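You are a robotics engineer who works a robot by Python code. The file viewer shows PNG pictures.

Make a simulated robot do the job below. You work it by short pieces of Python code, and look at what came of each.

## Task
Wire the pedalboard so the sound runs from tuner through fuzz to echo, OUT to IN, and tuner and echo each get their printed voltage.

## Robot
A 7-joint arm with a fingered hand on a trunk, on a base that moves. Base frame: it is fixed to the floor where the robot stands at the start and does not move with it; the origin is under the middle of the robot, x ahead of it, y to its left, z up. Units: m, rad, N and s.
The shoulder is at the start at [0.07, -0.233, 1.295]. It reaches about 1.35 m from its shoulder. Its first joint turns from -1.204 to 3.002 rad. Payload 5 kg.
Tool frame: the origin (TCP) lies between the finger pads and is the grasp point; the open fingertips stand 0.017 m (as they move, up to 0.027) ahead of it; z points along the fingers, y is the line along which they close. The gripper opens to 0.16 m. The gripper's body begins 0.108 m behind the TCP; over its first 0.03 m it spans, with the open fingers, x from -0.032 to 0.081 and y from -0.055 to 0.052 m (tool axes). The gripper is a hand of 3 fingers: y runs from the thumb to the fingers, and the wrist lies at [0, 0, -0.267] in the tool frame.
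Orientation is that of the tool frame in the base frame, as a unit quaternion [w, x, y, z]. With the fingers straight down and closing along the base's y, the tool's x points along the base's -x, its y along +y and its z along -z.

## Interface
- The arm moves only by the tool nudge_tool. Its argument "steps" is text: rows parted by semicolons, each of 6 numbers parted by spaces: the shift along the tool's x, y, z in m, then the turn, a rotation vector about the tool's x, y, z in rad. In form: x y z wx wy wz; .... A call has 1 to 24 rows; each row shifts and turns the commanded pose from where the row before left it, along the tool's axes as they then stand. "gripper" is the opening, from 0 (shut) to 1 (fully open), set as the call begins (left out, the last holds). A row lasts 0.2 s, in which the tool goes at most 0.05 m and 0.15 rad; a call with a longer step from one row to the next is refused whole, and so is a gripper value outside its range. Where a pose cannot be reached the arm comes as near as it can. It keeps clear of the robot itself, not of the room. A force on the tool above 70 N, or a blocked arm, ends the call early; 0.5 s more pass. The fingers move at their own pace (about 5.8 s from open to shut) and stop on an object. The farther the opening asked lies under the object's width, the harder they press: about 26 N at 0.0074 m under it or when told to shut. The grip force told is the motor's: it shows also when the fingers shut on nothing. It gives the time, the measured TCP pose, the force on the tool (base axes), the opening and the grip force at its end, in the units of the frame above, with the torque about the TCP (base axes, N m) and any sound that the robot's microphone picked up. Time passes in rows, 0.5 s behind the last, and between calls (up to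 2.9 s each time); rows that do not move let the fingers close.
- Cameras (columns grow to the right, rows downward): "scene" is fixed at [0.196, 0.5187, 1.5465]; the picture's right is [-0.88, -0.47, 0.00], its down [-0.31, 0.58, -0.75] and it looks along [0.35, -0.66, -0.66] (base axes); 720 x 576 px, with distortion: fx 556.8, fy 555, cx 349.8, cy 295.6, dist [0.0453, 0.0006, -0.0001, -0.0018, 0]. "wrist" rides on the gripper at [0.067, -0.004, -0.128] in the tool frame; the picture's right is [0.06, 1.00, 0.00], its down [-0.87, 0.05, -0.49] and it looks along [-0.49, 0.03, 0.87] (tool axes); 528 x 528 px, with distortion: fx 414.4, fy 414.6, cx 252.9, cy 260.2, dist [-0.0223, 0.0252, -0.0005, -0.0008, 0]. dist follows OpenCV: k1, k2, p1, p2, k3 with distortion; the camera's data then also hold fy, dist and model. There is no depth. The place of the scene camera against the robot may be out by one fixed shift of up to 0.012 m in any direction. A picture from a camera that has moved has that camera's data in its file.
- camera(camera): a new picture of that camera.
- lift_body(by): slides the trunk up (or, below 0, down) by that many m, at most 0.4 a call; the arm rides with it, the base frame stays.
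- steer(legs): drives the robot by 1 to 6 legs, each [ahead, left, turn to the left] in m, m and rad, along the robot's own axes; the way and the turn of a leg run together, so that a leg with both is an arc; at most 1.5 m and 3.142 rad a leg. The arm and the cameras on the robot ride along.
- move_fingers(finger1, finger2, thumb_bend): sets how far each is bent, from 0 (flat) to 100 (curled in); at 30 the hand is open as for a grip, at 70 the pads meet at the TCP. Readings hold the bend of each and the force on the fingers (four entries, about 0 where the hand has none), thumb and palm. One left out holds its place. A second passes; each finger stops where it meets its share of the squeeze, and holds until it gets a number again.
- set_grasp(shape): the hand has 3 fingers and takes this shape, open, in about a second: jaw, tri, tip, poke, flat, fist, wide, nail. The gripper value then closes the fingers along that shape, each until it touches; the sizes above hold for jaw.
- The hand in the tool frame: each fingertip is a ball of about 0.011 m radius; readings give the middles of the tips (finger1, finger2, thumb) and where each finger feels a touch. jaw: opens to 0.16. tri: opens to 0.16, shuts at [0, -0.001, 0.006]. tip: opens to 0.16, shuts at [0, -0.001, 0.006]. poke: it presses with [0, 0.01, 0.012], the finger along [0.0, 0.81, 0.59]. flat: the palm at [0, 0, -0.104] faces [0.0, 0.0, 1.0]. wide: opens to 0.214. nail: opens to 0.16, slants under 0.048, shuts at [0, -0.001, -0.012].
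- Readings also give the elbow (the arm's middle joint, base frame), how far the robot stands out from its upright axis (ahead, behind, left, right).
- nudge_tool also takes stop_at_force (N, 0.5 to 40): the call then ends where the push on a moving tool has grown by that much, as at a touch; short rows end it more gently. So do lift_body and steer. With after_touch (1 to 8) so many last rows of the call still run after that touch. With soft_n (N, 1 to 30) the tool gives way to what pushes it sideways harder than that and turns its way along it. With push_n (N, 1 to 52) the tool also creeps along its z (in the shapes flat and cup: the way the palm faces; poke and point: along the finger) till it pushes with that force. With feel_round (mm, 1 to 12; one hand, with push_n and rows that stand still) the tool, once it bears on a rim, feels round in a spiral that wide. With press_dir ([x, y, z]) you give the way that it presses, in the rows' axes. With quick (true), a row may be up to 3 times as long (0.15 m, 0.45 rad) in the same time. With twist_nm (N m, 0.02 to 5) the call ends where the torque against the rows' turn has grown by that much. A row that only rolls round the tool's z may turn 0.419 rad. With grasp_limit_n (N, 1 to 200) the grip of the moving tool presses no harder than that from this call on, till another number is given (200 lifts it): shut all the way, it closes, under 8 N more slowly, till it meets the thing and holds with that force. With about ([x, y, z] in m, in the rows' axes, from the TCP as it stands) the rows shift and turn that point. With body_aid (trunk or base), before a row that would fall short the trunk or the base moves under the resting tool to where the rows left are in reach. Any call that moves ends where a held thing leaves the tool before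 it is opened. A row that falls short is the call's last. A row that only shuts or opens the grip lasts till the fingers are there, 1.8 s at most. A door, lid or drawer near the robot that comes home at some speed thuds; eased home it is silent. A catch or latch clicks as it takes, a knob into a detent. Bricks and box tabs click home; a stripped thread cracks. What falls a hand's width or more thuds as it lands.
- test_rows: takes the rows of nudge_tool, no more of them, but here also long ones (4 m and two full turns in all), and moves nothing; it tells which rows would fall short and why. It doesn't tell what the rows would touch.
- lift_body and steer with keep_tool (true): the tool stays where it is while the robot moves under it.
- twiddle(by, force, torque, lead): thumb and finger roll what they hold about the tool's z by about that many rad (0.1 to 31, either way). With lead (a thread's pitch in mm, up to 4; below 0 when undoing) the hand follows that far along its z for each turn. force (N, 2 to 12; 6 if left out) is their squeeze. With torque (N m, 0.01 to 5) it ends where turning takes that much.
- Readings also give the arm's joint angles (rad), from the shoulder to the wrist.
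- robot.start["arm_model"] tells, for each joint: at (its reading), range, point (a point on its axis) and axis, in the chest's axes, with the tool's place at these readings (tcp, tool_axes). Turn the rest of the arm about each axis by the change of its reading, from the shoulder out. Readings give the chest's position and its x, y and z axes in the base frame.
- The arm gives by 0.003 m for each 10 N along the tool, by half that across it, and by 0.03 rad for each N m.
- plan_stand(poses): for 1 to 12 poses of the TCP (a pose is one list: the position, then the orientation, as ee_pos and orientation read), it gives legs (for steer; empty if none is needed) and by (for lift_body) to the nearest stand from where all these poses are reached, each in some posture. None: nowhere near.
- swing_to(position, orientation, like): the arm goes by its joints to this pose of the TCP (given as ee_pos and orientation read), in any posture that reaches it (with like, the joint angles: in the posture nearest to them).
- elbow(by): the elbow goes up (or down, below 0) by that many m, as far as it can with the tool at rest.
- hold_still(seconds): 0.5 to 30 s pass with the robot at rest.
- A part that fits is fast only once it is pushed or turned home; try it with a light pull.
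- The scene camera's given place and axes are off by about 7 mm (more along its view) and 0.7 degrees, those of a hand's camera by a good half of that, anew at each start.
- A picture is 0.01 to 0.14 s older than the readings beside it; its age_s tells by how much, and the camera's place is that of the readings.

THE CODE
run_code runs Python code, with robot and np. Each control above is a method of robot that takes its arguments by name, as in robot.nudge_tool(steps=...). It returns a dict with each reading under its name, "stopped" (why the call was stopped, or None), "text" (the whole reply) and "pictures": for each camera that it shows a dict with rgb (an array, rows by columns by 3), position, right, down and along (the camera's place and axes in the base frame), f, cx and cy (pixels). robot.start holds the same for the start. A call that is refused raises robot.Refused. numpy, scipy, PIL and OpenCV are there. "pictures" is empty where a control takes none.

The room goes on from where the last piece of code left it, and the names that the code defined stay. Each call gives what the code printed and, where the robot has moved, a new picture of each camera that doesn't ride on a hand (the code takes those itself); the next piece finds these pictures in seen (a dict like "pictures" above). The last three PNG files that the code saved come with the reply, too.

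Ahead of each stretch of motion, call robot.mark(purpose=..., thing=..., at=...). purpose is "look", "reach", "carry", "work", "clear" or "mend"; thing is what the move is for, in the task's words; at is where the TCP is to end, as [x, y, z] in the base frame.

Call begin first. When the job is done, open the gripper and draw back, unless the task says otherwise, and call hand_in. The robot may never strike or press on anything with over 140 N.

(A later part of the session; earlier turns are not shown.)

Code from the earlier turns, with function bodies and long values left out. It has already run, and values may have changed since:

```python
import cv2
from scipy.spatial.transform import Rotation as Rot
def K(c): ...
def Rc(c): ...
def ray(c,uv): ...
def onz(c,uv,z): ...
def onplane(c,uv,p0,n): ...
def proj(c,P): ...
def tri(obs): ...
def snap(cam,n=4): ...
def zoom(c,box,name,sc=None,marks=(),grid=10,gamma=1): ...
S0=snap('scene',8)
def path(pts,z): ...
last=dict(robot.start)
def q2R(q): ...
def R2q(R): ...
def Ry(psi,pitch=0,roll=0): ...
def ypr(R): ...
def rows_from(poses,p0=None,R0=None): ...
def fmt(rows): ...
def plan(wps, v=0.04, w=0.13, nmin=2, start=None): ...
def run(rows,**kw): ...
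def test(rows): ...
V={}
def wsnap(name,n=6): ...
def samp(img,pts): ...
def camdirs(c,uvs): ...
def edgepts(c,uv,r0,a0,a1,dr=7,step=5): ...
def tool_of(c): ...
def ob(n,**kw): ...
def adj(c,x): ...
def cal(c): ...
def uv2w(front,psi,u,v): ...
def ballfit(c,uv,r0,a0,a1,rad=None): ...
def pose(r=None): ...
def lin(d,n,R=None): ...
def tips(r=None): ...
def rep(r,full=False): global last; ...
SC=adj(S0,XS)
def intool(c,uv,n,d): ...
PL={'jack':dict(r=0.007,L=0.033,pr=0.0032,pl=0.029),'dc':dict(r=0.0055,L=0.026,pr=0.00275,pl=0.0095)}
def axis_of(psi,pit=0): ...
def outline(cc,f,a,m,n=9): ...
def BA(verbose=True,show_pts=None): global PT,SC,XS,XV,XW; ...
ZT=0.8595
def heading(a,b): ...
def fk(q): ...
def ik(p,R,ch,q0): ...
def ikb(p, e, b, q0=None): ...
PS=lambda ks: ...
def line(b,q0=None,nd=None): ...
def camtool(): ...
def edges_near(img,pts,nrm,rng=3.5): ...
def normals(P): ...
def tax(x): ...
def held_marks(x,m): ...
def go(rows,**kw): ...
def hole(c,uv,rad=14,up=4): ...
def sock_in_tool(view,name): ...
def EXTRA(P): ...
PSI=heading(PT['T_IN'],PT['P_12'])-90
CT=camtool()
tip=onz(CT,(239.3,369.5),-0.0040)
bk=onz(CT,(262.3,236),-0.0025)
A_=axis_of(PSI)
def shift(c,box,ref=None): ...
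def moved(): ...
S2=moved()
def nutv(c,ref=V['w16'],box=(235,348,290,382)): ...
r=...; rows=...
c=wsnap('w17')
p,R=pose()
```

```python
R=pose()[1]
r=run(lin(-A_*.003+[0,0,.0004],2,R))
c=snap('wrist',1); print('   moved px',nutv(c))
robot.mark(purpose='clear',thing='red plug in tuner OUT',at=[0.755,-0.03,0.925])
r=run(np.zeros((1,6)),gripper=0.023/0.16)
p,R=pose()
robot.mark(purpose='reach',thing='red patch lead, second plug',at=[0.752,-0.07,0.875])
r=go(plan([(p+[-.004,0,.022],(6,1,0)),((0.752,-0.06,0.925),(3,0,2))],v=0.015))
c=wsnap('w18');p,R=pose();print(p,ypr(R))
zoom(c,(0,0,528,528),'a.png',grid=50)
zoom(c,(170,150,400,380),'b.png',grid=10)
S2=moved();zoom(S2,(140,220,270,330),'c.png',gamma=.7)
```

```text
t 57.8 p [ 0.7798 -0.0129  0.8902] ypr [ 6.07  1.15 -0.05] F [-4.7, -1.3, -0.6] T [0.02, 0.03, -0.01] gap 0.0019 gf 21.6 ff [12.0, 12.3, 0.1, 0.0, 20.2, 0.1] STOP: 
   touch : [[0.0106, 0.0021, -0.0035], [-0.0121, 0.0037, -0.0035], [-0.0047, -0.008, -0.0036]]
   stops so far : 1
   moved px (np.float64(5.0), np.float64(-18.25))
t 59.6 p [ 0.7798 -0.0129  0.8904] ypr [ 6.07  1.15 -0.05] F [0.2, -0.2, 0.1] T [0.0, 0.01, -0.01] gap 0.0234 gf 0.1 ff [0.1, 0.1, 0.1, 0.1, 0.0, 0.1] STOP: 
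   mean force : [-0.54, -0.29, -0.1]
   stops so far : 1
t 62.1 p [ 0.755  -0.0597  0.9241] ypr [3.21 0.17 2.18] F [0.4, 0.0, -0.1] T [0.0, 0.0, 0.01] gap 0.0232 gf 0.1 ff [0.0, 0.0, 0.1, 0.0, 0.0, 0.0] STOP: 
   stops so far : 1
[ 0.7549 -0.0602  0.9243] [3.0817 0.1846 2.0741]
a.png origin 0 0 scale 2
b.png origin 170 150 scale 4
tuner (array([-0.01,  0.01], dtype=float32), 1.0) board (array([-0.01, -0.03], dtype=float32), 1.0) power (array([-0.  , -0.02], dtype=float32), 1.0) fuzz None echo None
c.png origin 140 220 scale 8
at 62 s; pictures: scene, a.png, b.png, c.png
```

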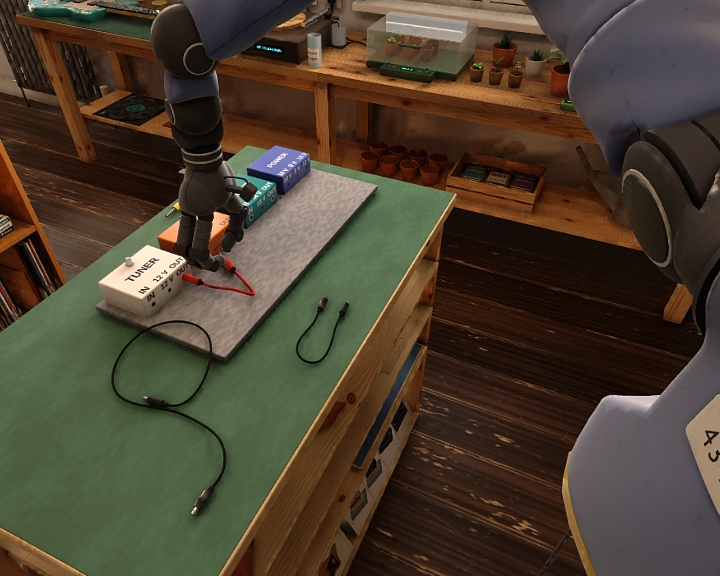

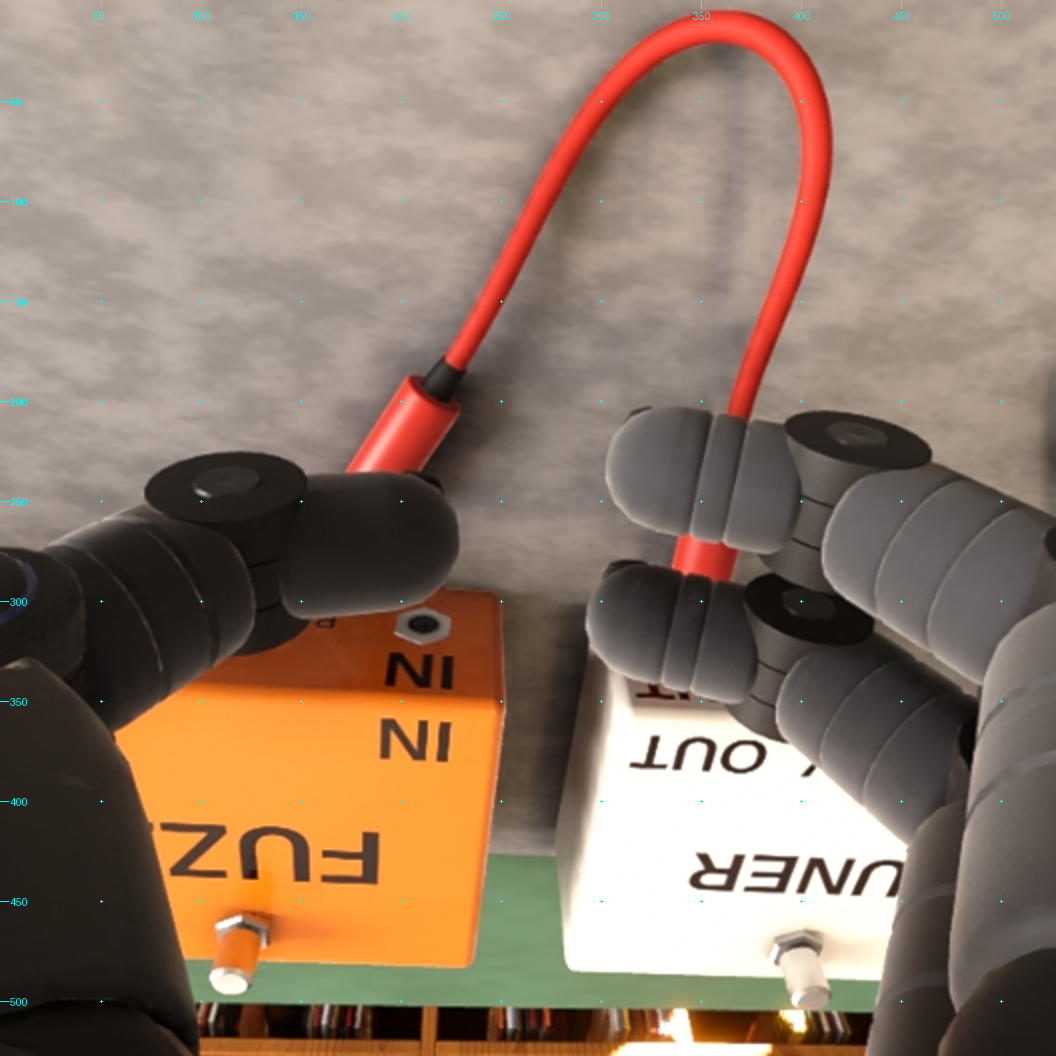

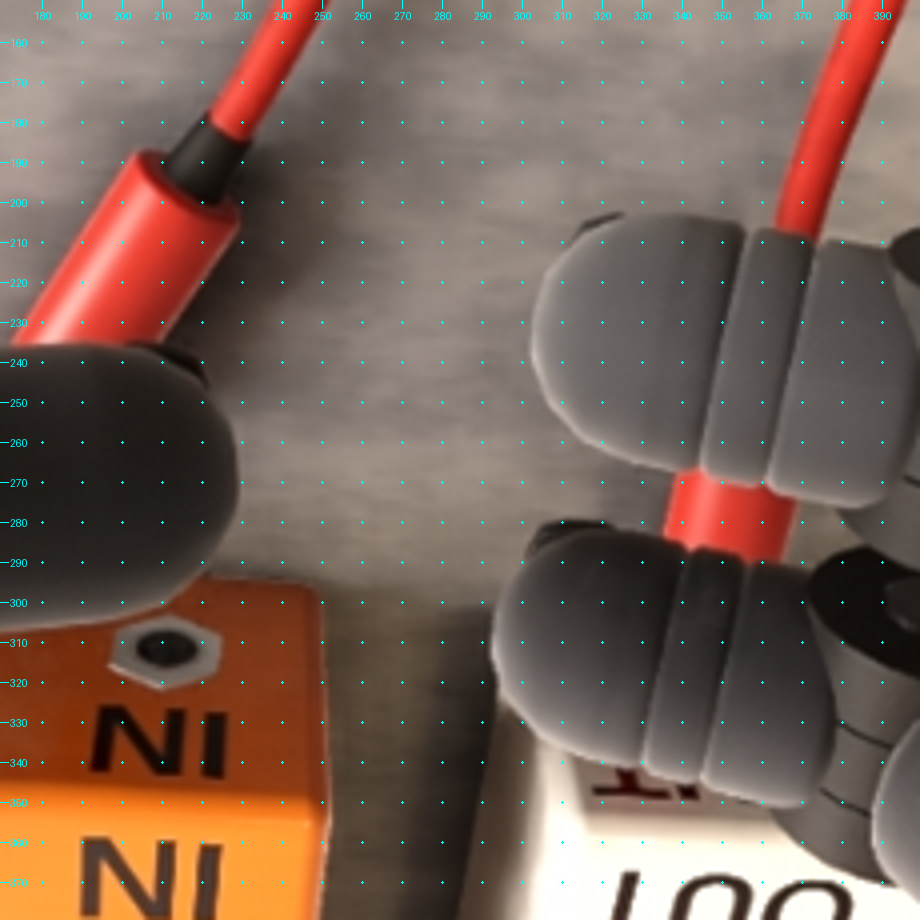

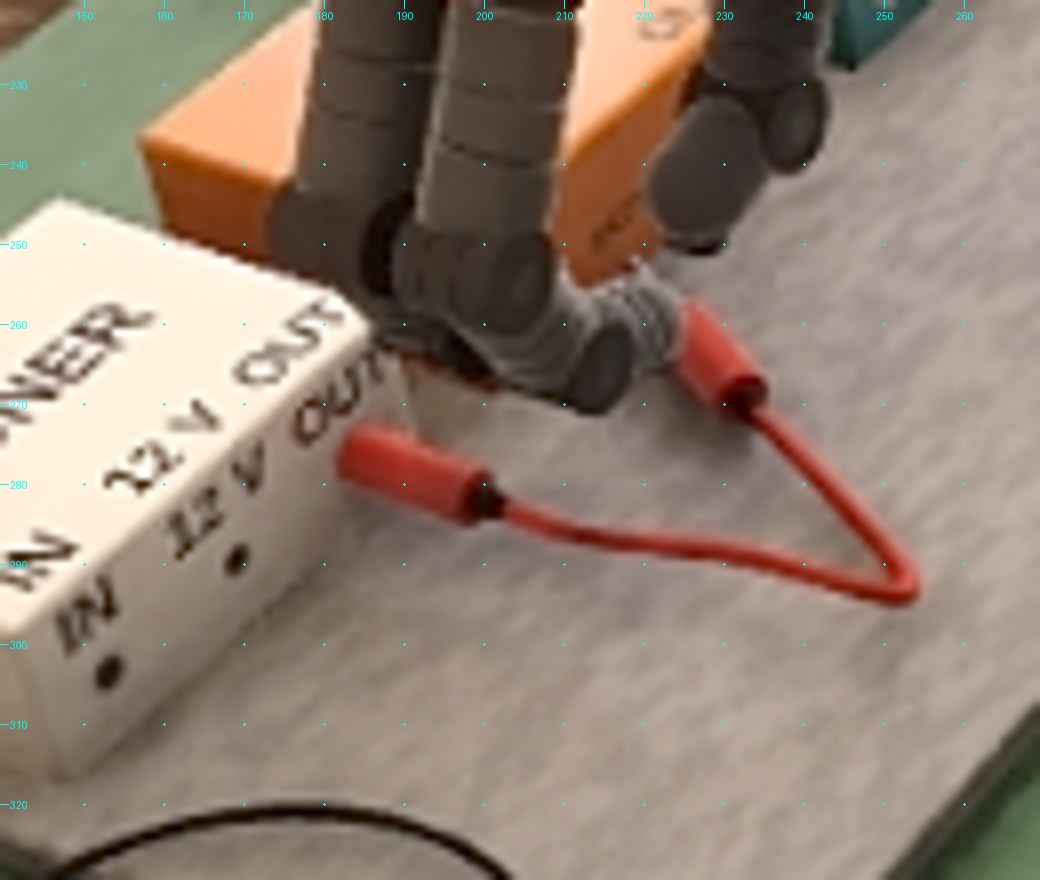

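```python
h,s=hole(V['w18'],(211,312),11); ob('F_IN',w18=tuple(h)+(.3,))
h,s=hole(V['w14'],(333.5,386.5),11); ob('T_12',w14=tuple(h)+(.3,)); ob('T_OUT',w14=(240,375.8,.5))
BA(False,show_pts=lambda n:n in ('T_OUT','F_IN','bfr'))
def cv(k): return adj(V[k],XW+XV.get(k,0))
b,err=tri([(cv('w18'),(215.7,195.3)),(SC,(232.2,269))]); print('rear',b,err)
print('tip',onplane(SC,(218.7,252),PT['F_IN'],axis_of(PSI)))
ZB=0.8725
for z in (ZB+.0066,b[2]):
    bb=onz(cv('w18'),(215.7,195.3),z); m=onz(cv('w18'),(191.7,235.5),z); print(bb,m,heading(m,bb))
for k,pts in [('w10',[('th dip',(136.5,244),(406.5,201)),('f1 dip',(391,214),(369.3,210.7)),('f1 pip',(530,271),(355,197.3)),('th pip',(-3,296),(417,185.5))]),('w18',[('th dip',(112,243),(238.5,236.5)),('f1 dip',(428,218),(215,265))])]:
    c=V[k];p,R=tool_of(c)
    for n,a,b_ in pts:
        P,e=tri([(cal(c),a),(SC,b_)]); print(k,n,R.T@(P-p),e)
print(intool(V['w18'],(428,218),[1,0,0],.025),intool(V['w18'],(548,274),[1,0,0],.026),intool(V['w18'],(112,243),[1,0,0],.013),intool(V['w18'],(-15,298),[1,0,0],.014))
```

```text
XW [-0.0018 -0.0016 -0.005  -0.0038  0.0106  0.0028] [0.0007 0.0006 0.0012 0.0033 0.003  0.0029]
XS [ 0.0013  0.0139  0.0069  0.0129 -0.0011 -0.0016] [0.0064 0.0047 0.0031 0.0045 0.0056 0.0034]
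bfr [ 0.6493 -0.4826  0.8727] [0.0009 0.0009 0.0011]
T_OUT [ 0.8045 -0.0136  0.893 ] [0.0009 0.0007 0.0013]
F_IN [ 0.8056 -0.0775  0.893 ] [0.0009 0.0007 0.0013]
rear [ 0.751  -0.0796  0.8817] [0.0003528502667683297, 0.0003528502667682718]
tip [ 0.8062 -0.1108  0.88  ]
[ 0.7517 -0.0798  0.8791] [ 0.7727 -0.0896  0.8791] -24.91396431908948
[ 0.7507 -0.0798  0.8817] [ 0.7715 -0.0894  0.8817] -24.913964319089473
w10 th dip [ 0.012  -0.0387 -0.0216] [0.0001580631153632996, 0.0001580631153632979]
w10 f1 dip [ 0.025   0.0367 -0.0181] [0.0005430989957138297, 0.000543098995713727]
w10 f1 pip [ 0.0259  0.0595 -0.0523] [0.002125631964710071, 0.002125631964710098]
w10 th pip [ 0.0137 -0.062  -0.0546] [0.0006218976798878246, 0.0006218976798878521]
w18 th dip [ 0.0075 -0.0488 -0.0134] [0.00016658399826070792, 0.00016658399826087746]
w18 f1 dip [ 0.025   0.0468 -0.0196] [0.0003132573391535305, 0.0003132573391533433]
[ 0.025   0.047  -0.0188] [ 0.026   0.0628 -0.0505] [ 0.013  -0.0452 -0.0235] [ 0.014  -0.0638 -0.0552]
at 62 s; pictures: none, as the robot has not moved
```

```python
def handpts(gap=.023):
    d=(gap-.023)/2; out=[]
    chains={'f1':[((.015,.0215+d,-.012),.010),((.015,.047+d,-.019),.0108),((.015,.064+d/3,-.051),.012),((.015,.035,-.115),.012)],
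            'th':[((0,-.023-d,-.0135),.012),((0,-.0455-d,-.022),.0135),((0,-.065-d/3,-.055),.0145),((0,-.035,-.115),.014)]}
    chains['f2']=[((-p[0],p[1],p[2]),r) for p,r in chains['f1']]
    for n,ch in chains.items():
        for j in range(3):
            for t in np.linspace(0,1,9):
                out.append((n+str(j),np.array(ch[j][0])*(1-t)+np.array(ch[j+1][0])*t,ch[j][1]*(1-t)+ch[j+1][1]*t))
    return out
CAPS={}
def seated(name,kind):
    m=PL[kind]; a=axis_of(PSI); s=PT[name]; CAPS[name]=(s,s-a*(m['L']-.003),m['r']); CAPS[name+'cord']=(s-a*m['L'],s-a*(m['L']+.04),.003)
seated('T_OUT','jack')
def clearance(p,e,gap=.023,extra={}):
    R=Ry(*e); H=handpts(gap); X=np.array([p+R@h[1] for h in H]); rr=np.array([h[2] for h in H]); res={}
    Rz=Rot.from_euler('z',PSI,degrees=True).as_matrix()
    for n,m in dict(tuner=PT['T_12'],fuzz=(PT['F_IN']+PT['F_OUT'])/2,echo=PT['E_18'],power=PT['P_9']).items():
        Q=(X-m)@Rz-[.046,0,.003]; d=np.linalg.norm(np.maximum(np.abs(Q)-[.046,.06,.0235],0),axis=1)-rr; res[n]=d
    Q=(X-PT['bfr'])@Rz-[.131,.289,-.006]; res['board']=np.linalg.norm(np.maximum(np.abs(Q)-[.131,.289,.006],0),axis=1)-rr
    for n,(a,b,r) in {**CAPS,**extra}.items():
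        t=np.clip((X-a)@(b-a)/((b-a)@(b-a)),0,1); res[n]=np.linalg.norm(X-a-t[:,None]*(b-a),axis=1)-rr-r
    return ', '.join('%s %.1f(%s)'%(n,d.min()*1000,H[d.argmin()][0]) for n,d in res.items() if d.min()<.015)
bB=np.array([0.7513,-0.0798,0.880]); psiB=-26; fB=bB+axis_of(psiB)*.032
g=uv2w(fB,psiB,-0.0243,0); g[2]=0.873
for yaw in (-21,-17,-13):
    for roll in (0,5,9): print(yaw,roll,clearance(g+[0,0,roll*.00025],(yaw,0,roll)))
```

```text
-21 0 tuner -1.5(f21), fuzz 9.1(f20), board 1.8(th0), T_OUT 3.6(f11), T_OUTcord 3.0(f11)
-21 5 tuner 1.5(f21), fuzz 9.1(f20), board 1.0(th0), T_OUT 8.4(f11), T_OUTcord 7.4(f11)
-21 9 tuner 5.0(f21), fuzz 9.0(f20), board 0.3(th0), T_OUT 11.7(f10), T_OUTcord 10.5(f10)
-17 0 tuner 2.1(f21), fuzz 12.0(f20), board 1.8(th0), T_OUT 5.9(f11), T_OUTcord 2.8(f11)
-17 5 tuner 4.5(f21), fuzz 11.9(f20), board 1.0(th0), T_OUT 10.4(f11), T_OUTcord 7.3(f11)
-17 9 tuner 6.9(f21), fuzz 11.9(f20), board 0.3(th0), T_OUT 13.6(f10), T_OUTcord 10.5(f10)
-13 0 tuner 6.0(f21), fuzz 14.6(f20), board 1.8(th0), T_OUT 5.5(f21), T_OUTcord 2.8(f11)
-13 5 tuner 7.9(f21), fuzz 14.6(f20), board 1.0(th0), T_OUT 10.4(f21), T_OUTcord 7.4(f11)
-13 9 tuner 9.5(f21), fuzz 14.5(f20), board 0.3(th0), T_OUT 13.9(f21), T_OUTcord 10.6(f10)
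at 62 s; pictures: none, as the robot has not moved
```

```python
e=(-19.5,0,6); g=uv2w(fB,psiB,-0.0245,0.0005); g[2]=0.895
r=go(plan([(g+[-.001,.004,.018],(-14,0,5)),(g,e)],v=0.015,w=.11))
c=wsnap('w19');p,R=pose();print(p,ypr(R),g)
o=outline(cal(c),fB,axis_of(psiB),PL['jack'])
zoom(c,(160,170,350,360),'a.png',grid=10,marks=list(np.vstack([o['F'],o['B'],o['T']])))
```

```text
t 63.7 p [ 0.7591 -0.0831  0.8951] ypr [-19.48   0.12   6.14] F [1.0, -0.4, 1.1] T [0.0, 0.05, 0.0] gap 0.0232 gf 0.1 ff [0.1, 0.1, 0.1, 0.1, 0.0, 0.0] STOP: 
   stops so far : 1
[ 0.7582 -0.0826  0.8949] [-19.5863   0.1542   6.0642] [ 0.7583 -0.0826  0.895 ]
a.png origin 160 170 scale 5
at 64 s; pictures: scene, a.png
```

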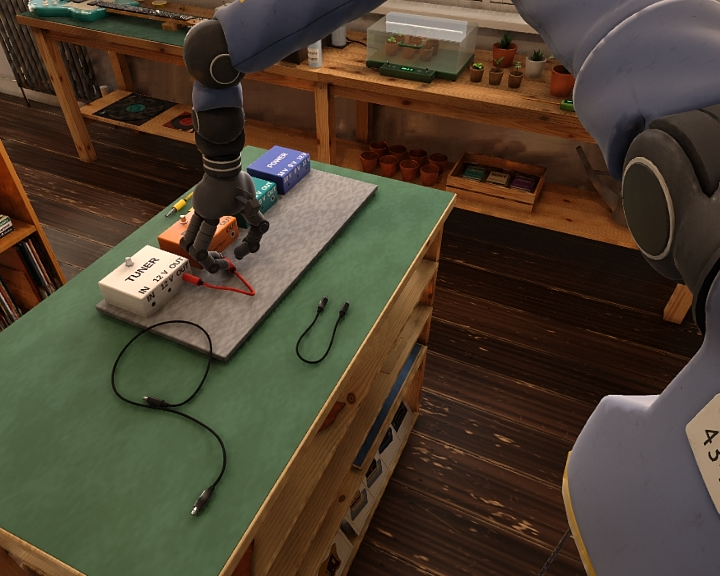

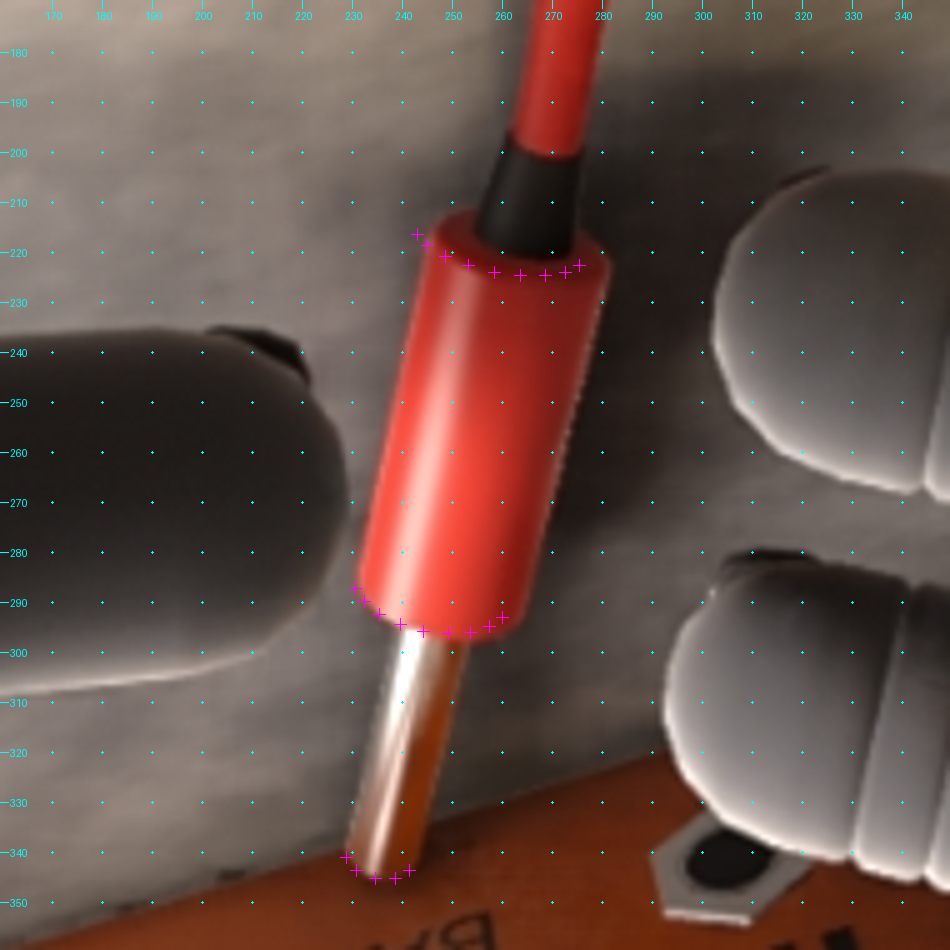

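```python
ob('F_IN',w19=(305.5,340.8,.8)); ob('rB2b',w18=(215.7,195.3),w19=(263.3,219.3),S=(232.2,269)); ob('rB2t',w19=(236.3,341.7,.7),S=(218.7,252,.7))
BA(False,show_pts=lambda n:n in ('F_IN','rB2b','rB2t')); print(XV['w19'])
p,R=pose(); b=p+R@sock_in_tool('w19','rB2b'); t=p+R@sock_in_tool('w19','rB2t'); psiB=heading(t,b); print(b,t,psiB,np.linalg.norm(t-b))
fB=b+axis_of(psiB)*.032
e=(psiB+5.5,0,5); g=uv2w(fB,psiB,-0.0243,0.0015); g[2]=0.878; print(g,clearance(g-[0,0,.004],e))
```

```text
XW [-0.002  -0.0017 -0.0047 -0.003   0.0094  0.0034] [0.0006 0.0006 0.0012 0.0032 0.003  0.0029]
XS [ 0.0023  0.013   0.0061  0.0136 -0.0001 -0.0012] [0.0063 0.0047 0.0031 0.0044 0.0055 0.0033]
F_IN [ 0.8058 -0.0771  0.893 ] [0.0009 0.0006 0.0012]
rB2b [ 0.751  -0.0794  0.8822] [0.001  0.0006 0.0018]
rB2t [ 0.8022 -0.106   0.885 ] [0.0022 0.001  0.0027]
[-0.0007 -0.0002 -0.0003 -0.      0.0002 -0.    ]
[ 0.7516 -0.0787  0.8821] [ 0.8027 -0.1053  0.8849] -27.47129649390512 0.05769173880602708
[ 0.7591 -0.081   0.878 ] tuner -0.3(f21), fuzz 8.5(f20), board 0.8(th0), T_OUT 5.7(f11), T_OUTcord 5.3(f11)
at 64 s; pictures: none, as the robot has not moved
```

```python
ZB=0.875
def touchdown(g,e,extra=0.008):
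    rows=np.vstack([plan([(g,e)],v=0.006),lin([0,0,-extra],int(extra*1000),Ry(*e))])
    return run(rows,stop_at_force=2.5)
e=(-20.5,0,5); g[2]=0.880
r=touchdown(g,e)
if r['stopped'] and r['ee_pos'][2]<0.880:
    r=run(np.zeros((4,6)),gripper=0,grasp_limit_n=8,push_n=3)
c=wsnap('w20');p,R=pose();print(p,ypr(R))
zoom(c,(160,195,350,385),'a.png',grid=10,marks=proj(CT,[tip,bk]))
```

```text
t 66.3 p [ 0.7595 -0.08    0.8757] ypr [-20.42  -0.16   4.92] F [-0.5, 0.9, 1.1] T [-0.05, 0.04, 0.01] gap 0.023 gf 0.1 ff [0.1, 0.0, 0.0, 0.1, 1.8, 0.0] STOP: stopped in row 11: the force on the tool changed by as much as was asked; the commanded pose now lies on the row's line, as far along as the tool got
   touch : [None, None, [0.0002, -0.0247, -0.0023]]
   stops so far : 1
t 68.8 p [ 0.7583 -0.0801  0.8759] ypr [-20.42  -0.16   4.92] F [-0.3, -0.7, 5.4] T [-0.01, -0.01, 0.0] gap 0.0062 gf 7.7 ff [2.7, 4.1, 0.0, 0.0, 9.7, 0.0] STOP: 
   mean force : [-0.55, -0.57, 2.84]
   touch : [[0.0152, 0.0037, -0.0075], [-0.0145, 0.0034, -0.0102], [-0.0014, -0.009, -0.0082]]
   stops so far : 1
[ 0.7594 -0.0804  0.8742] [-20.5796   0.0073   4.8343]
a.png origin 160 195 scale 5
at 69 s; pictures: scene, a.png
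```

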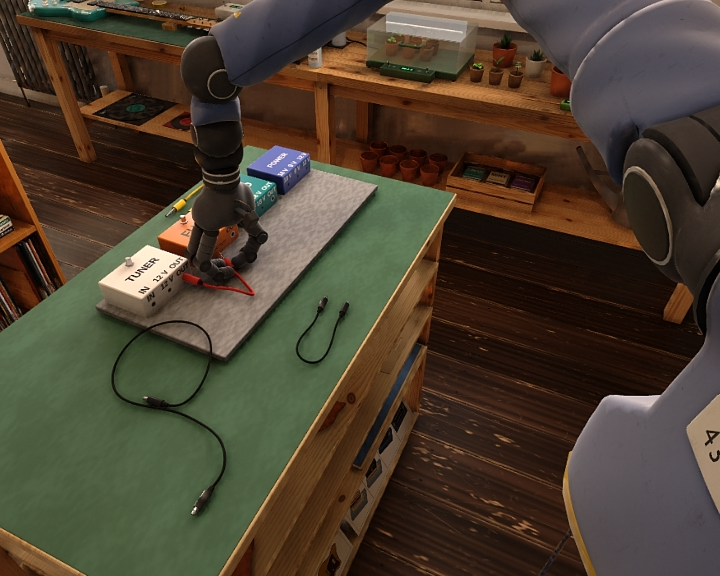

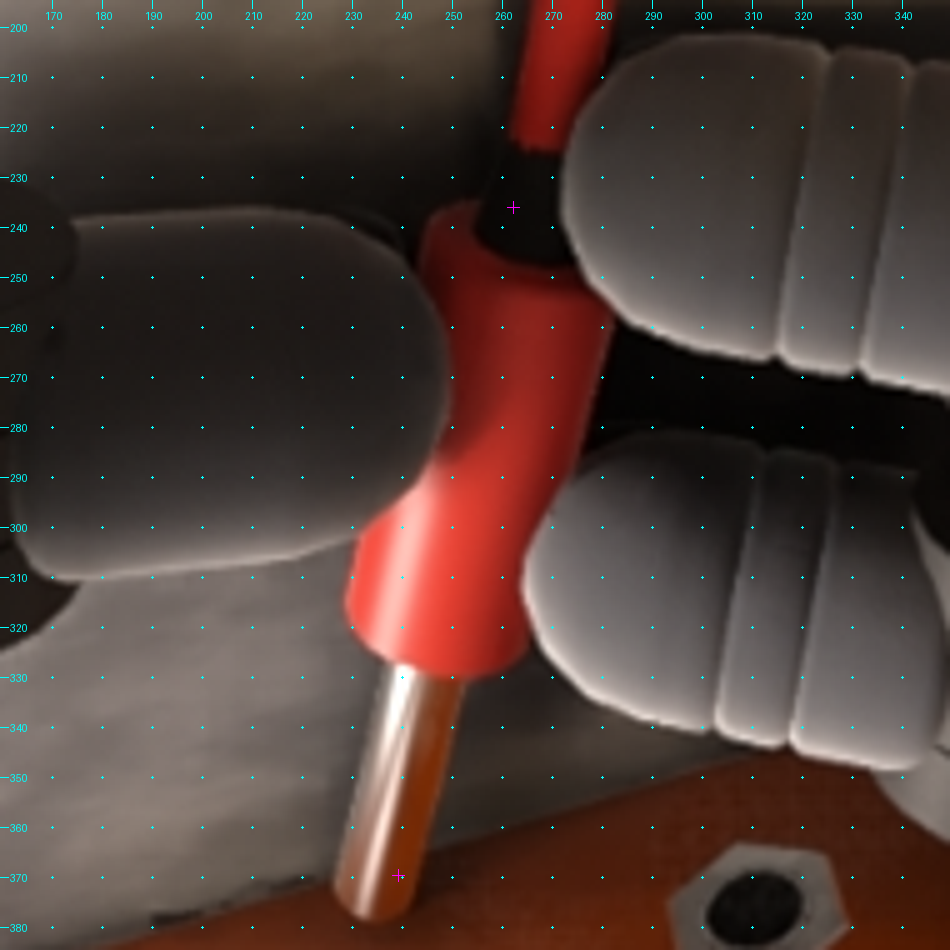

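```python
CT=camtool()
def inhand(tuv,buv,zt,zb):
    tip=onz(CT,tuv,zt); bk=onz(CT,buv,zb); a=(tip-bk)/np.linalg.norm(tip-bk); th=np.degrees(np.arctan2(-a[1],-a[0])); pi=np.degrees(np.arcsin(-a[2]))
    print('tip',tip,'back',bk,'len',round(np.linalg.norm(tip-bk),4),'yaw',round(th,2),'pitch',round(pi,2)); return tip,bk,th,pi
tip,bk,th,pi=inhand((234,374.7),(264.3,243.3),-0.0078,-0.0072)
e=(PSI+th,pi,0); tgt=PT['F_IN']-axis_of(PSI)*0.012-Ry(*e)@tip; print(tgt,clearance(tgt,e,.004),'|',clearance(tgt+axis_of(PSI)*.042,e,.023))
p,R=pose()
robot.mark(purpose='carry',thing='red plug to fuzz IN',at=list(tgt))
r=go(plan([(p+[-.005,.002,.008],(-20,0,5)),(p+[-.016,.003,.013],(-9,0,3)),(tgt,e)],v=0.008,w=.1),grasp_limit_n=14)
c=wsnap('w21');p,R=pose();print(p,ypr(R))
zoom(c,(150,195,360,425),'a.png',grid=10,marks=proj(CT,[tip,bk]),gamma=.7)
```

```text
tip [-0.0524 -0.0076 -0.0078] back [ 0.0075  0.0001 -0.0072] len 0.0604 yaw 7.34 pitch 0.57
[ 0.7408 -0.0774  0.8857] board 14.6(th0), T_OUTcord 11.9(f21) | tuner 2.5(f20), fuzz 1.5(f20), board 14.6(th0), T_OUT 0.9(f20), T_OUTcord 7.7(f10)
t 70.6 p [ 0.7411 -0.0778  0.8851] ypr [8.49 0.57 0.04] F [-0.5, 0.0, -0.2] T [0.01, -0.03, 0.02] gap 0.0044 gf 5.0 ff [1.8, 2.4, 0.1, 0.0, 4.9, 0.0] STOP: 
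   touch : [[0.0151, 0.004, -0.007], [-0.014, 0.0036, -0.0081], [-0.001, -0.0079, -0.0078]]
   stops so far : 1
[ 0.7402 -0.0781  0.8855] [8.2766 0.6076 0.0329]
a.png origin 150 195 scale 4
at 71 s; pictures: scene, a.png
```

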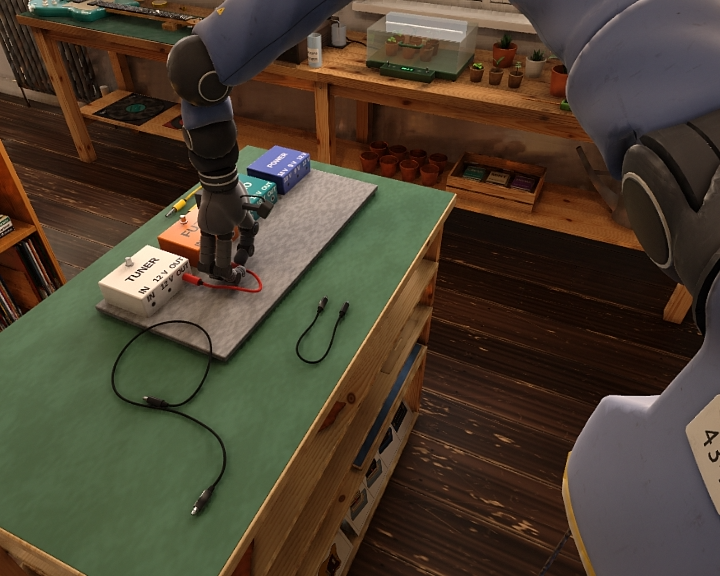

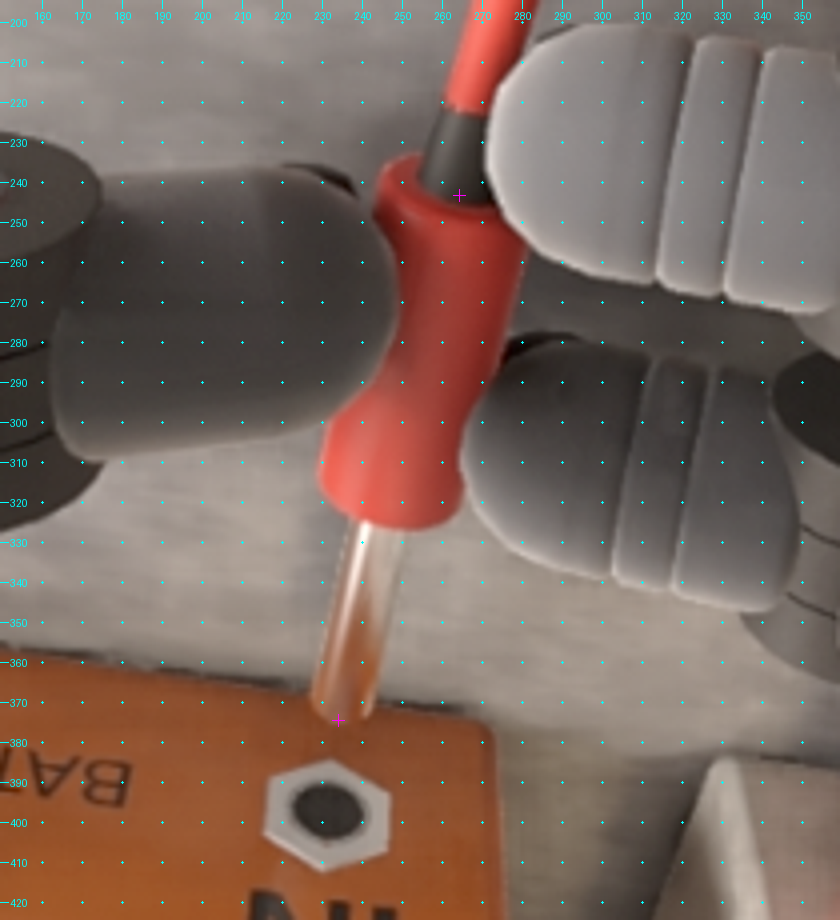

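```python
h,s=hole(V['w21'],(231.3,397.3),12); ob('F_IN',w21=tuple(h)+(.3,))
h,s=hole(V['w20'],(310.5,376),13); ob('F_IN',w20=tuple(h)+(.3,))
BA(False,show_pts=lambda n:n in ('F_IN',)); CT=camtool()
tip,bk,th,pi=inhand((234.8,371),(264,241),-0.0049,-0.0052)
s=sock_in_tool('w21','F_IN'); p,R=pose(); print(XV['w21'],R@(s-tip))
e=(PSI+th,pi,0); mouth=p+R@s-Ry(*e)@tip; A_=axis_of(PSI)
robot.mark(purpose='work',thing='push red plug into fuzz IN',at=list(mouth+A_*.03))
rows=np.vstack([plan([(mouth-A_*.003,e)],v=0.006),lin(A_*.012,8,Ry(*e))])
r=run(rows,stop_at_force=3)
c=wsnap('w22');p,R=pose();print(p,ypr(R),'depth',(p-mouth)@A_)
zoom(c,(150,195,360,425),'a.png',grid=10,marks=proj(CT,[tip,bk]),gamma=.7)
```

```text
XW [-0.0021 -0.0017 -0.0047 -0.003   0.0091  0.0034] [0.0006 0.0006 0.0012 0.0031 0.0028 0.0028]
XS [ 0.0023  0.013   0.0061  0.0137 -0.0002 -0.0011] [0.0063 0.0047 0.0031 0.0044 0.0055 0.0032]
F_IN [ 0.8057 -0.077   0.893 ] [0.0009 0.0005 0.0012]
tip [-0.0532 -0.0074 -0.0049] back [ 0.0074  0.     -0.0052] len 0.061 yaw 7.0 pitch -0.28
[-0.0002 -0.      0.     -0.      0.0001 -0.    ] [0.0117 0.001  0.0032]
t 73.3 p [ 0.7595 -0.0771  0.889 ] ypr [ 8.15 -0.47  0.2 ] F [-0.5, -0.2, 0.8] T [-0.01, -0.01, 0.01] gap 0.0043 gf 5.0 ff [1.7, 2.2, 0.0, 0.0, 4.8, 0.1] STOP: 
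   touch : [[0.0147, 0.0038, -0.0068], [-0.0141, 0.0042, -0.0077], [-0.0007, -0.0082, -0.0072]]
   stops so far : 1
[ 0.76   -0.0781  0.8874] [ 8.0261 -0.4638 -0.0455] depth 0.007905444071249887
a.png origin 150 195 scale 4
at 73 s; pictures: scene, a.png
```

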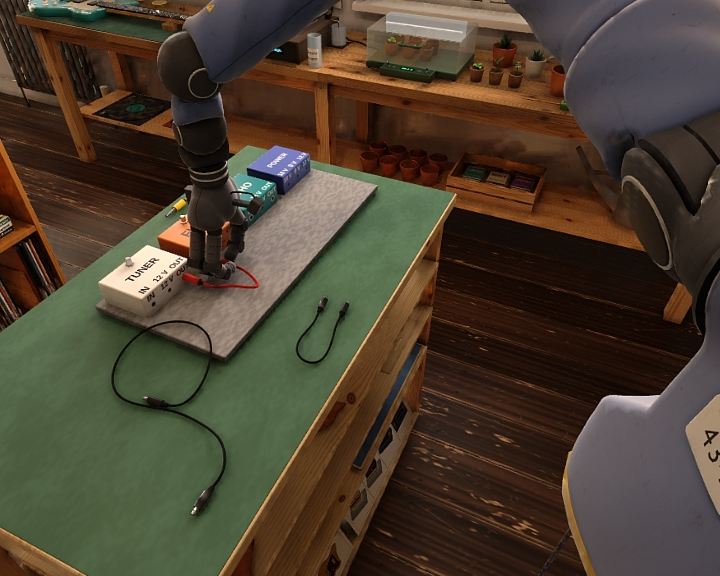

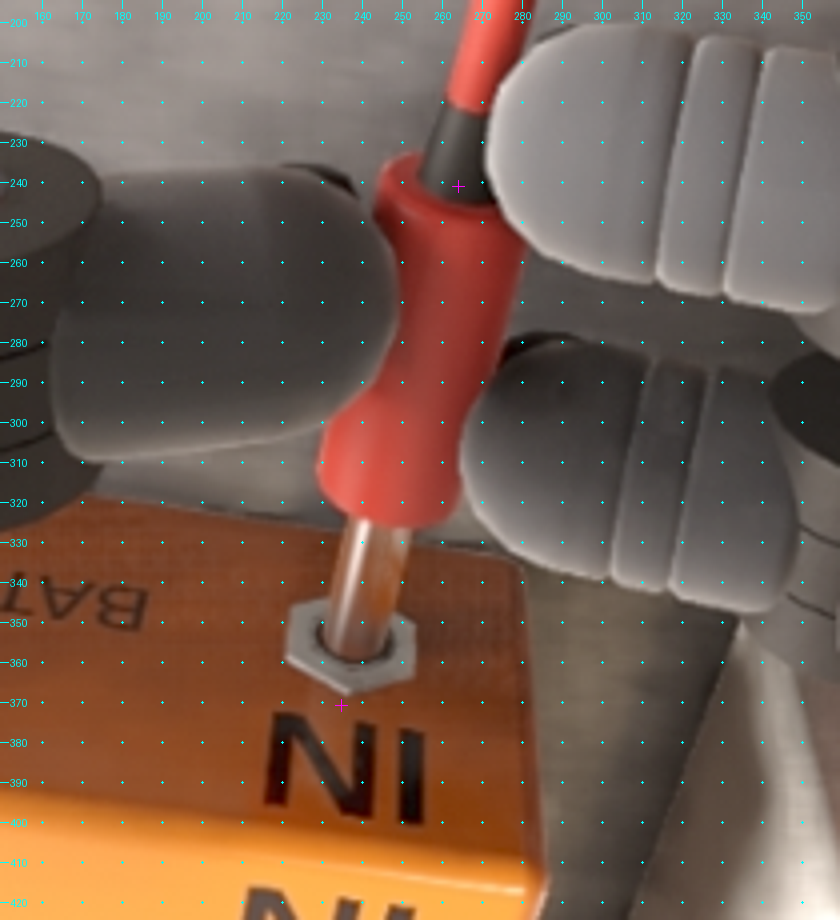

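```python
R=pose()[1]
rows=np.vstack([lin(A_*.0015,1,R),lin(A_*.014,7,R),lin(A_*.009,8,R)])
r=run(rows,stop_at_force=22,grasp_limit_n=22)
c=wsnap('w23');p,R=pose();print(p,ypr(R),'depth',(p-mouth)@A_)
zoom(c,(150,195,360,425),'a.png',grid=10,marks=proj(CT,[tip,bk]),gamma=.7)
```

```text
t 76.3 p [ 0.7711 -0.0759  0.8893] ypr [ 8.26 -0.11 -0.01] F [-4.0, -1.9, 1.5] T [0.0, -0.02, -0.05] gap 0.0031 gf 17.6 ff [8.5, 6.7, 0.0, 0.0, 15.3, 0.0] STOP: stopped in row 12: the force on the tool changed by as much as was asked; the commanded pose now lies on the row's line, as far along as the tool got
   touch : [[0.0121, 0.0046, -0.0045], [-0.0116, 0.0041, -0.0058], [-0.0036, -0.0084, -0.0046]]
   stops so far : 1
[ 0.772  -0.0762  0.8892] [ 8.2366 -0.0636  0.1432] depth 0.01994682870745633
a.png origin 150 195 scale 4
at 76 s; pictures: scene, a.png
```

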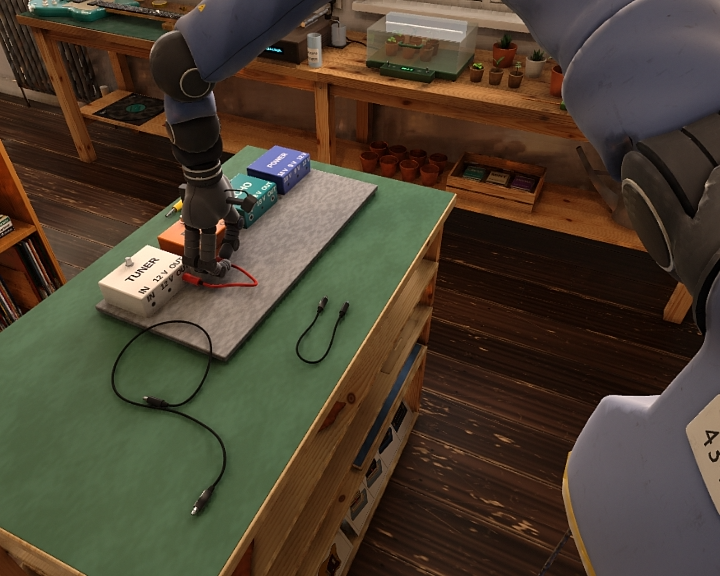

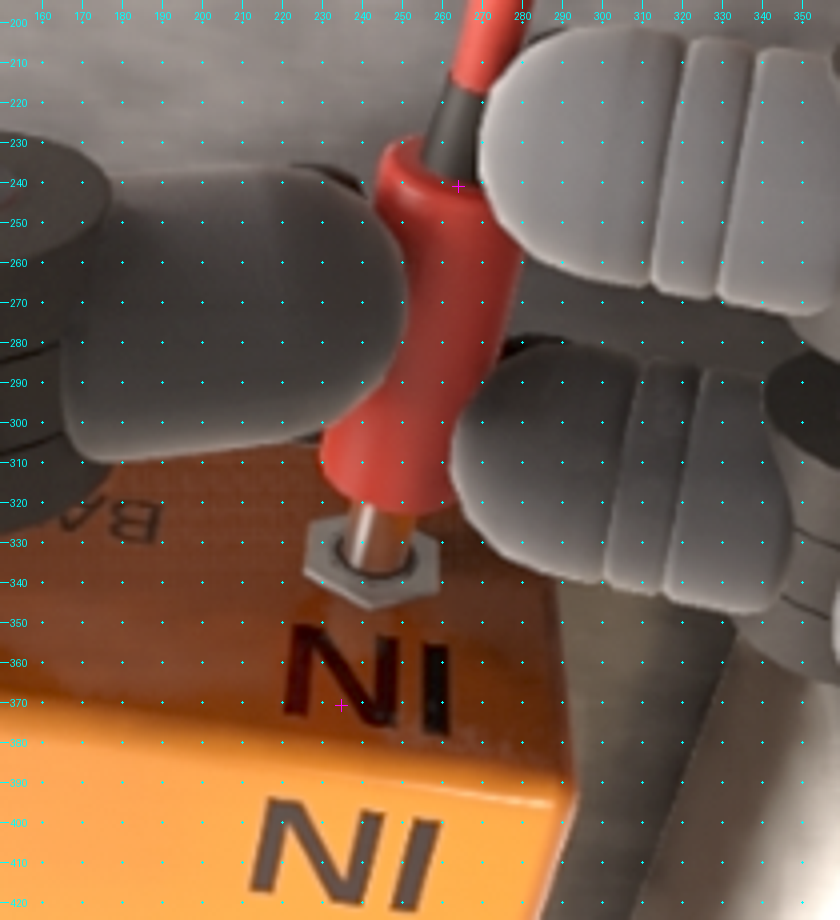

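```python
R=pose()[1]
rows=np.vstack([lin(A_*.002+[0,-.0008,.0007],2,R),lin(A_*.0105+[0,-.0006,.0003],16,R)])
r=run(rows,stop_at_force=24)
c=wsnap('w24');p,R=pose();print(p,ypr(R),'depth',(p-mouth)@A_)
zoom(c,(150,195,360,425),'a.png',grid=10,marks=proj(CT,[tip,bk]),gamma=.7)
```

```text
t 80.2 p [ 0.7818 -0.0771  0.8896] ypr [ 8.37 -0.25  0.21] F [-14.0, -1.1, 0.9] T [0.02, -0.07, -0.02] gap 0.0022 gf 21.8 ff [17.1, 13.1, 0.0, 0.0, 20.8, 0.1] STOP: 
   touch : [[0.0111, 0.0053, -0.003], [-0.0145, 0.0046, -0.0066], [-0.0035, -0.0068, -0.0058]]
   heard : snap
   stops so far : 1
[ 0.7816 -0.0772  0.8892] [ 8.1555 -0.1804  0.1362] depth 0.029505686006070158
a.png origin 150 195 scale 4
at 80 s; pictures: scene, a.png
```

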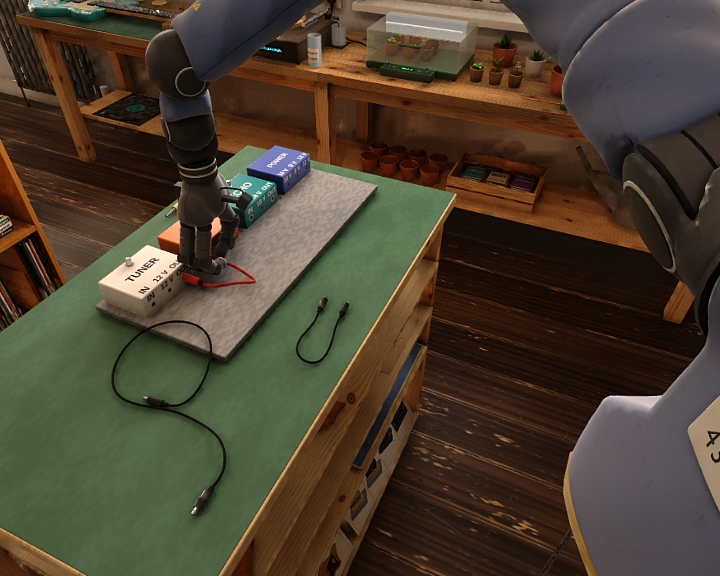

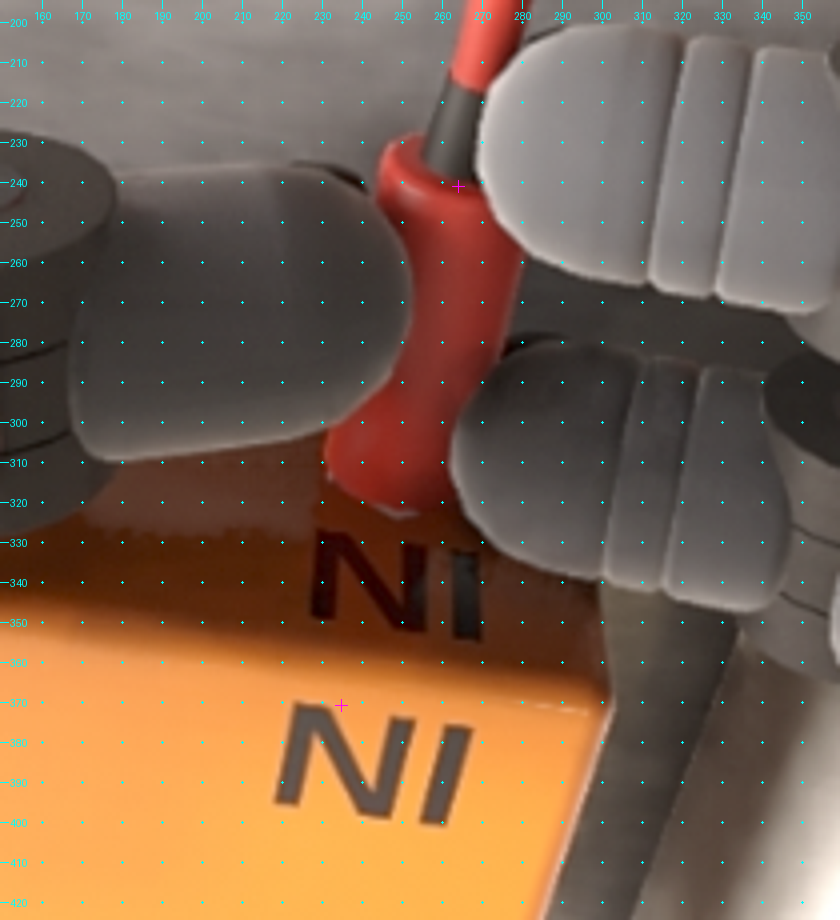

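```python
seated('F_IN','jack')
yt=onz(SC,(165.3,215.7),ZT+.0066); yf=onz(SC,(174,208.5),ZT+.0066); yb=onz(SC,(183.5,200.5),ZT+.0066); print(yt,yf,yb,heading(yt,yb))
print([onz(cv('w12'),uv,ZT+.0066) for uv in [(176,452),(147,451),(115.5,450)]])
psiY=heading(yt,yb); e=(psiY+6,0,8); g=uv2w(yf,psiY,-0.0243,0.001); g[2]=0.90; print(g,clearance(g,e),clearance(g-[0,0,.038],e))
def release(back=.0045,gap=.022):
    R=pose()[1]
    run(lin(-axis_of(PSI)*back,2,R))
    p=pose()[0]; robot.mark(purpose='clear',thing='seated plug',at=list(p+[-.005,0,.03]))
    run(np.zeros((1,6)),gripper=gap/0.16)
release()
p,R=pose()
robot.mark(purpose='reach',thing='yellow patch lead, first plug',at=[g[0],g[1],0.862])
r=go(plan([(p+[-.005,0,.03],(8,0,0)),(p+[.005,-.015,.09],(18,0,0)),((0.93,-0.18,0.99),(72,0,4)),(g+[0,0,.055],e),(g,e)],v=0.035,w=.13))
c=wsnap('w25');p,R=pose();print(p,ypr(R),last['joint angles'])
o=outline(cal(c),yf,axis_of(psiY),PL['jack'])
zoom(c,(190,150,400,360),'a.png',grid=10,marks=list(np.vstack([o['F'],o['B'],o['T']])))
S2=moved();zoom(S2,(140,220,270,330),'c.png',gamma=.7)
```

```text
[ 0.995  -0.1725  0.8661] [ 0.9973 -0.2023  0.8661] [ 1.0003 -0.2364  0.8661] 94.71339989649614
[array([ 0.9951, -0.1728,  0.8661]), array([ 0.9981, -0.2028,  0.8661]), array([ 1.0014, -0.2353,  0.8661])]
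[ 0.9983 -0.2266  0.9   ]  
t 80.7 p [ 0.7816 -0.0769  0.8896] ypr [ 8.26 -0.47  0.2 ] F [0.2, -3.8, 0.7] T [-0.03, 0.01, -0.07] gap 0.0017 gf 22.6 ff [9.8, 11.6, 0.1, 0.0, 22.5, 0.0] STOP: 
   touch : [[0.0122, 0.0039, -0.0055], [-0.0136, 0.0056, -0.0057], [-0.0041, -0.0075, -0.0056]]
   stops so far : 1
t 82.4 p [ 0.7822 -0.0767  0.89  ] ypr [ 8.37 -0.36  0.2 ] F [-0.4, -0.2, 0.1] T [-0.02, -0.02, -0.02] gap 0.0229 gf 0.0 ff [0.0, 0.0, 0.0, 0.1, 0.0, 0.0] STOP: 
   mean force : [-0.3, -0.72, -0.15]
   stops so far : 1
t 86.3 p [ 1.0001 -0.2276  0.8996] ypr [100.49   0.01   7.9 ] F [-0.2, 0.5, 0.0] T [-0.03, -0.03, 0.01] gap 0.0228 gf 0.1 ff [0.1, 0.1, 0.0, 0.0, 0.1, 0.1] STOP: 
   stops so far : 1
[ 1.0006 -0.2271  0.8998] [100.4479   0.1004   7.8426] [-1.051, 2.307, -0.124, 0.995, -0.588, 0.97, -0.901]
a.png origin 190 150 scale 5
tuner (array([-0.  ,  0.02], dtype=float32), 1.0) board (array([-0.04, -0.03], dtype=float32), 1.0) power (array([ 0.02, -0.06], dtype=float32), 1.0) fuzz (array([-0.13,  0.13], dtype=float32), 0.82) echo (array([-0.03,  0.03], dtype=float32), 0.99)
c.png origin 140 220 scale 8
at 86 s; pictures: scene, a.png, c.png
```

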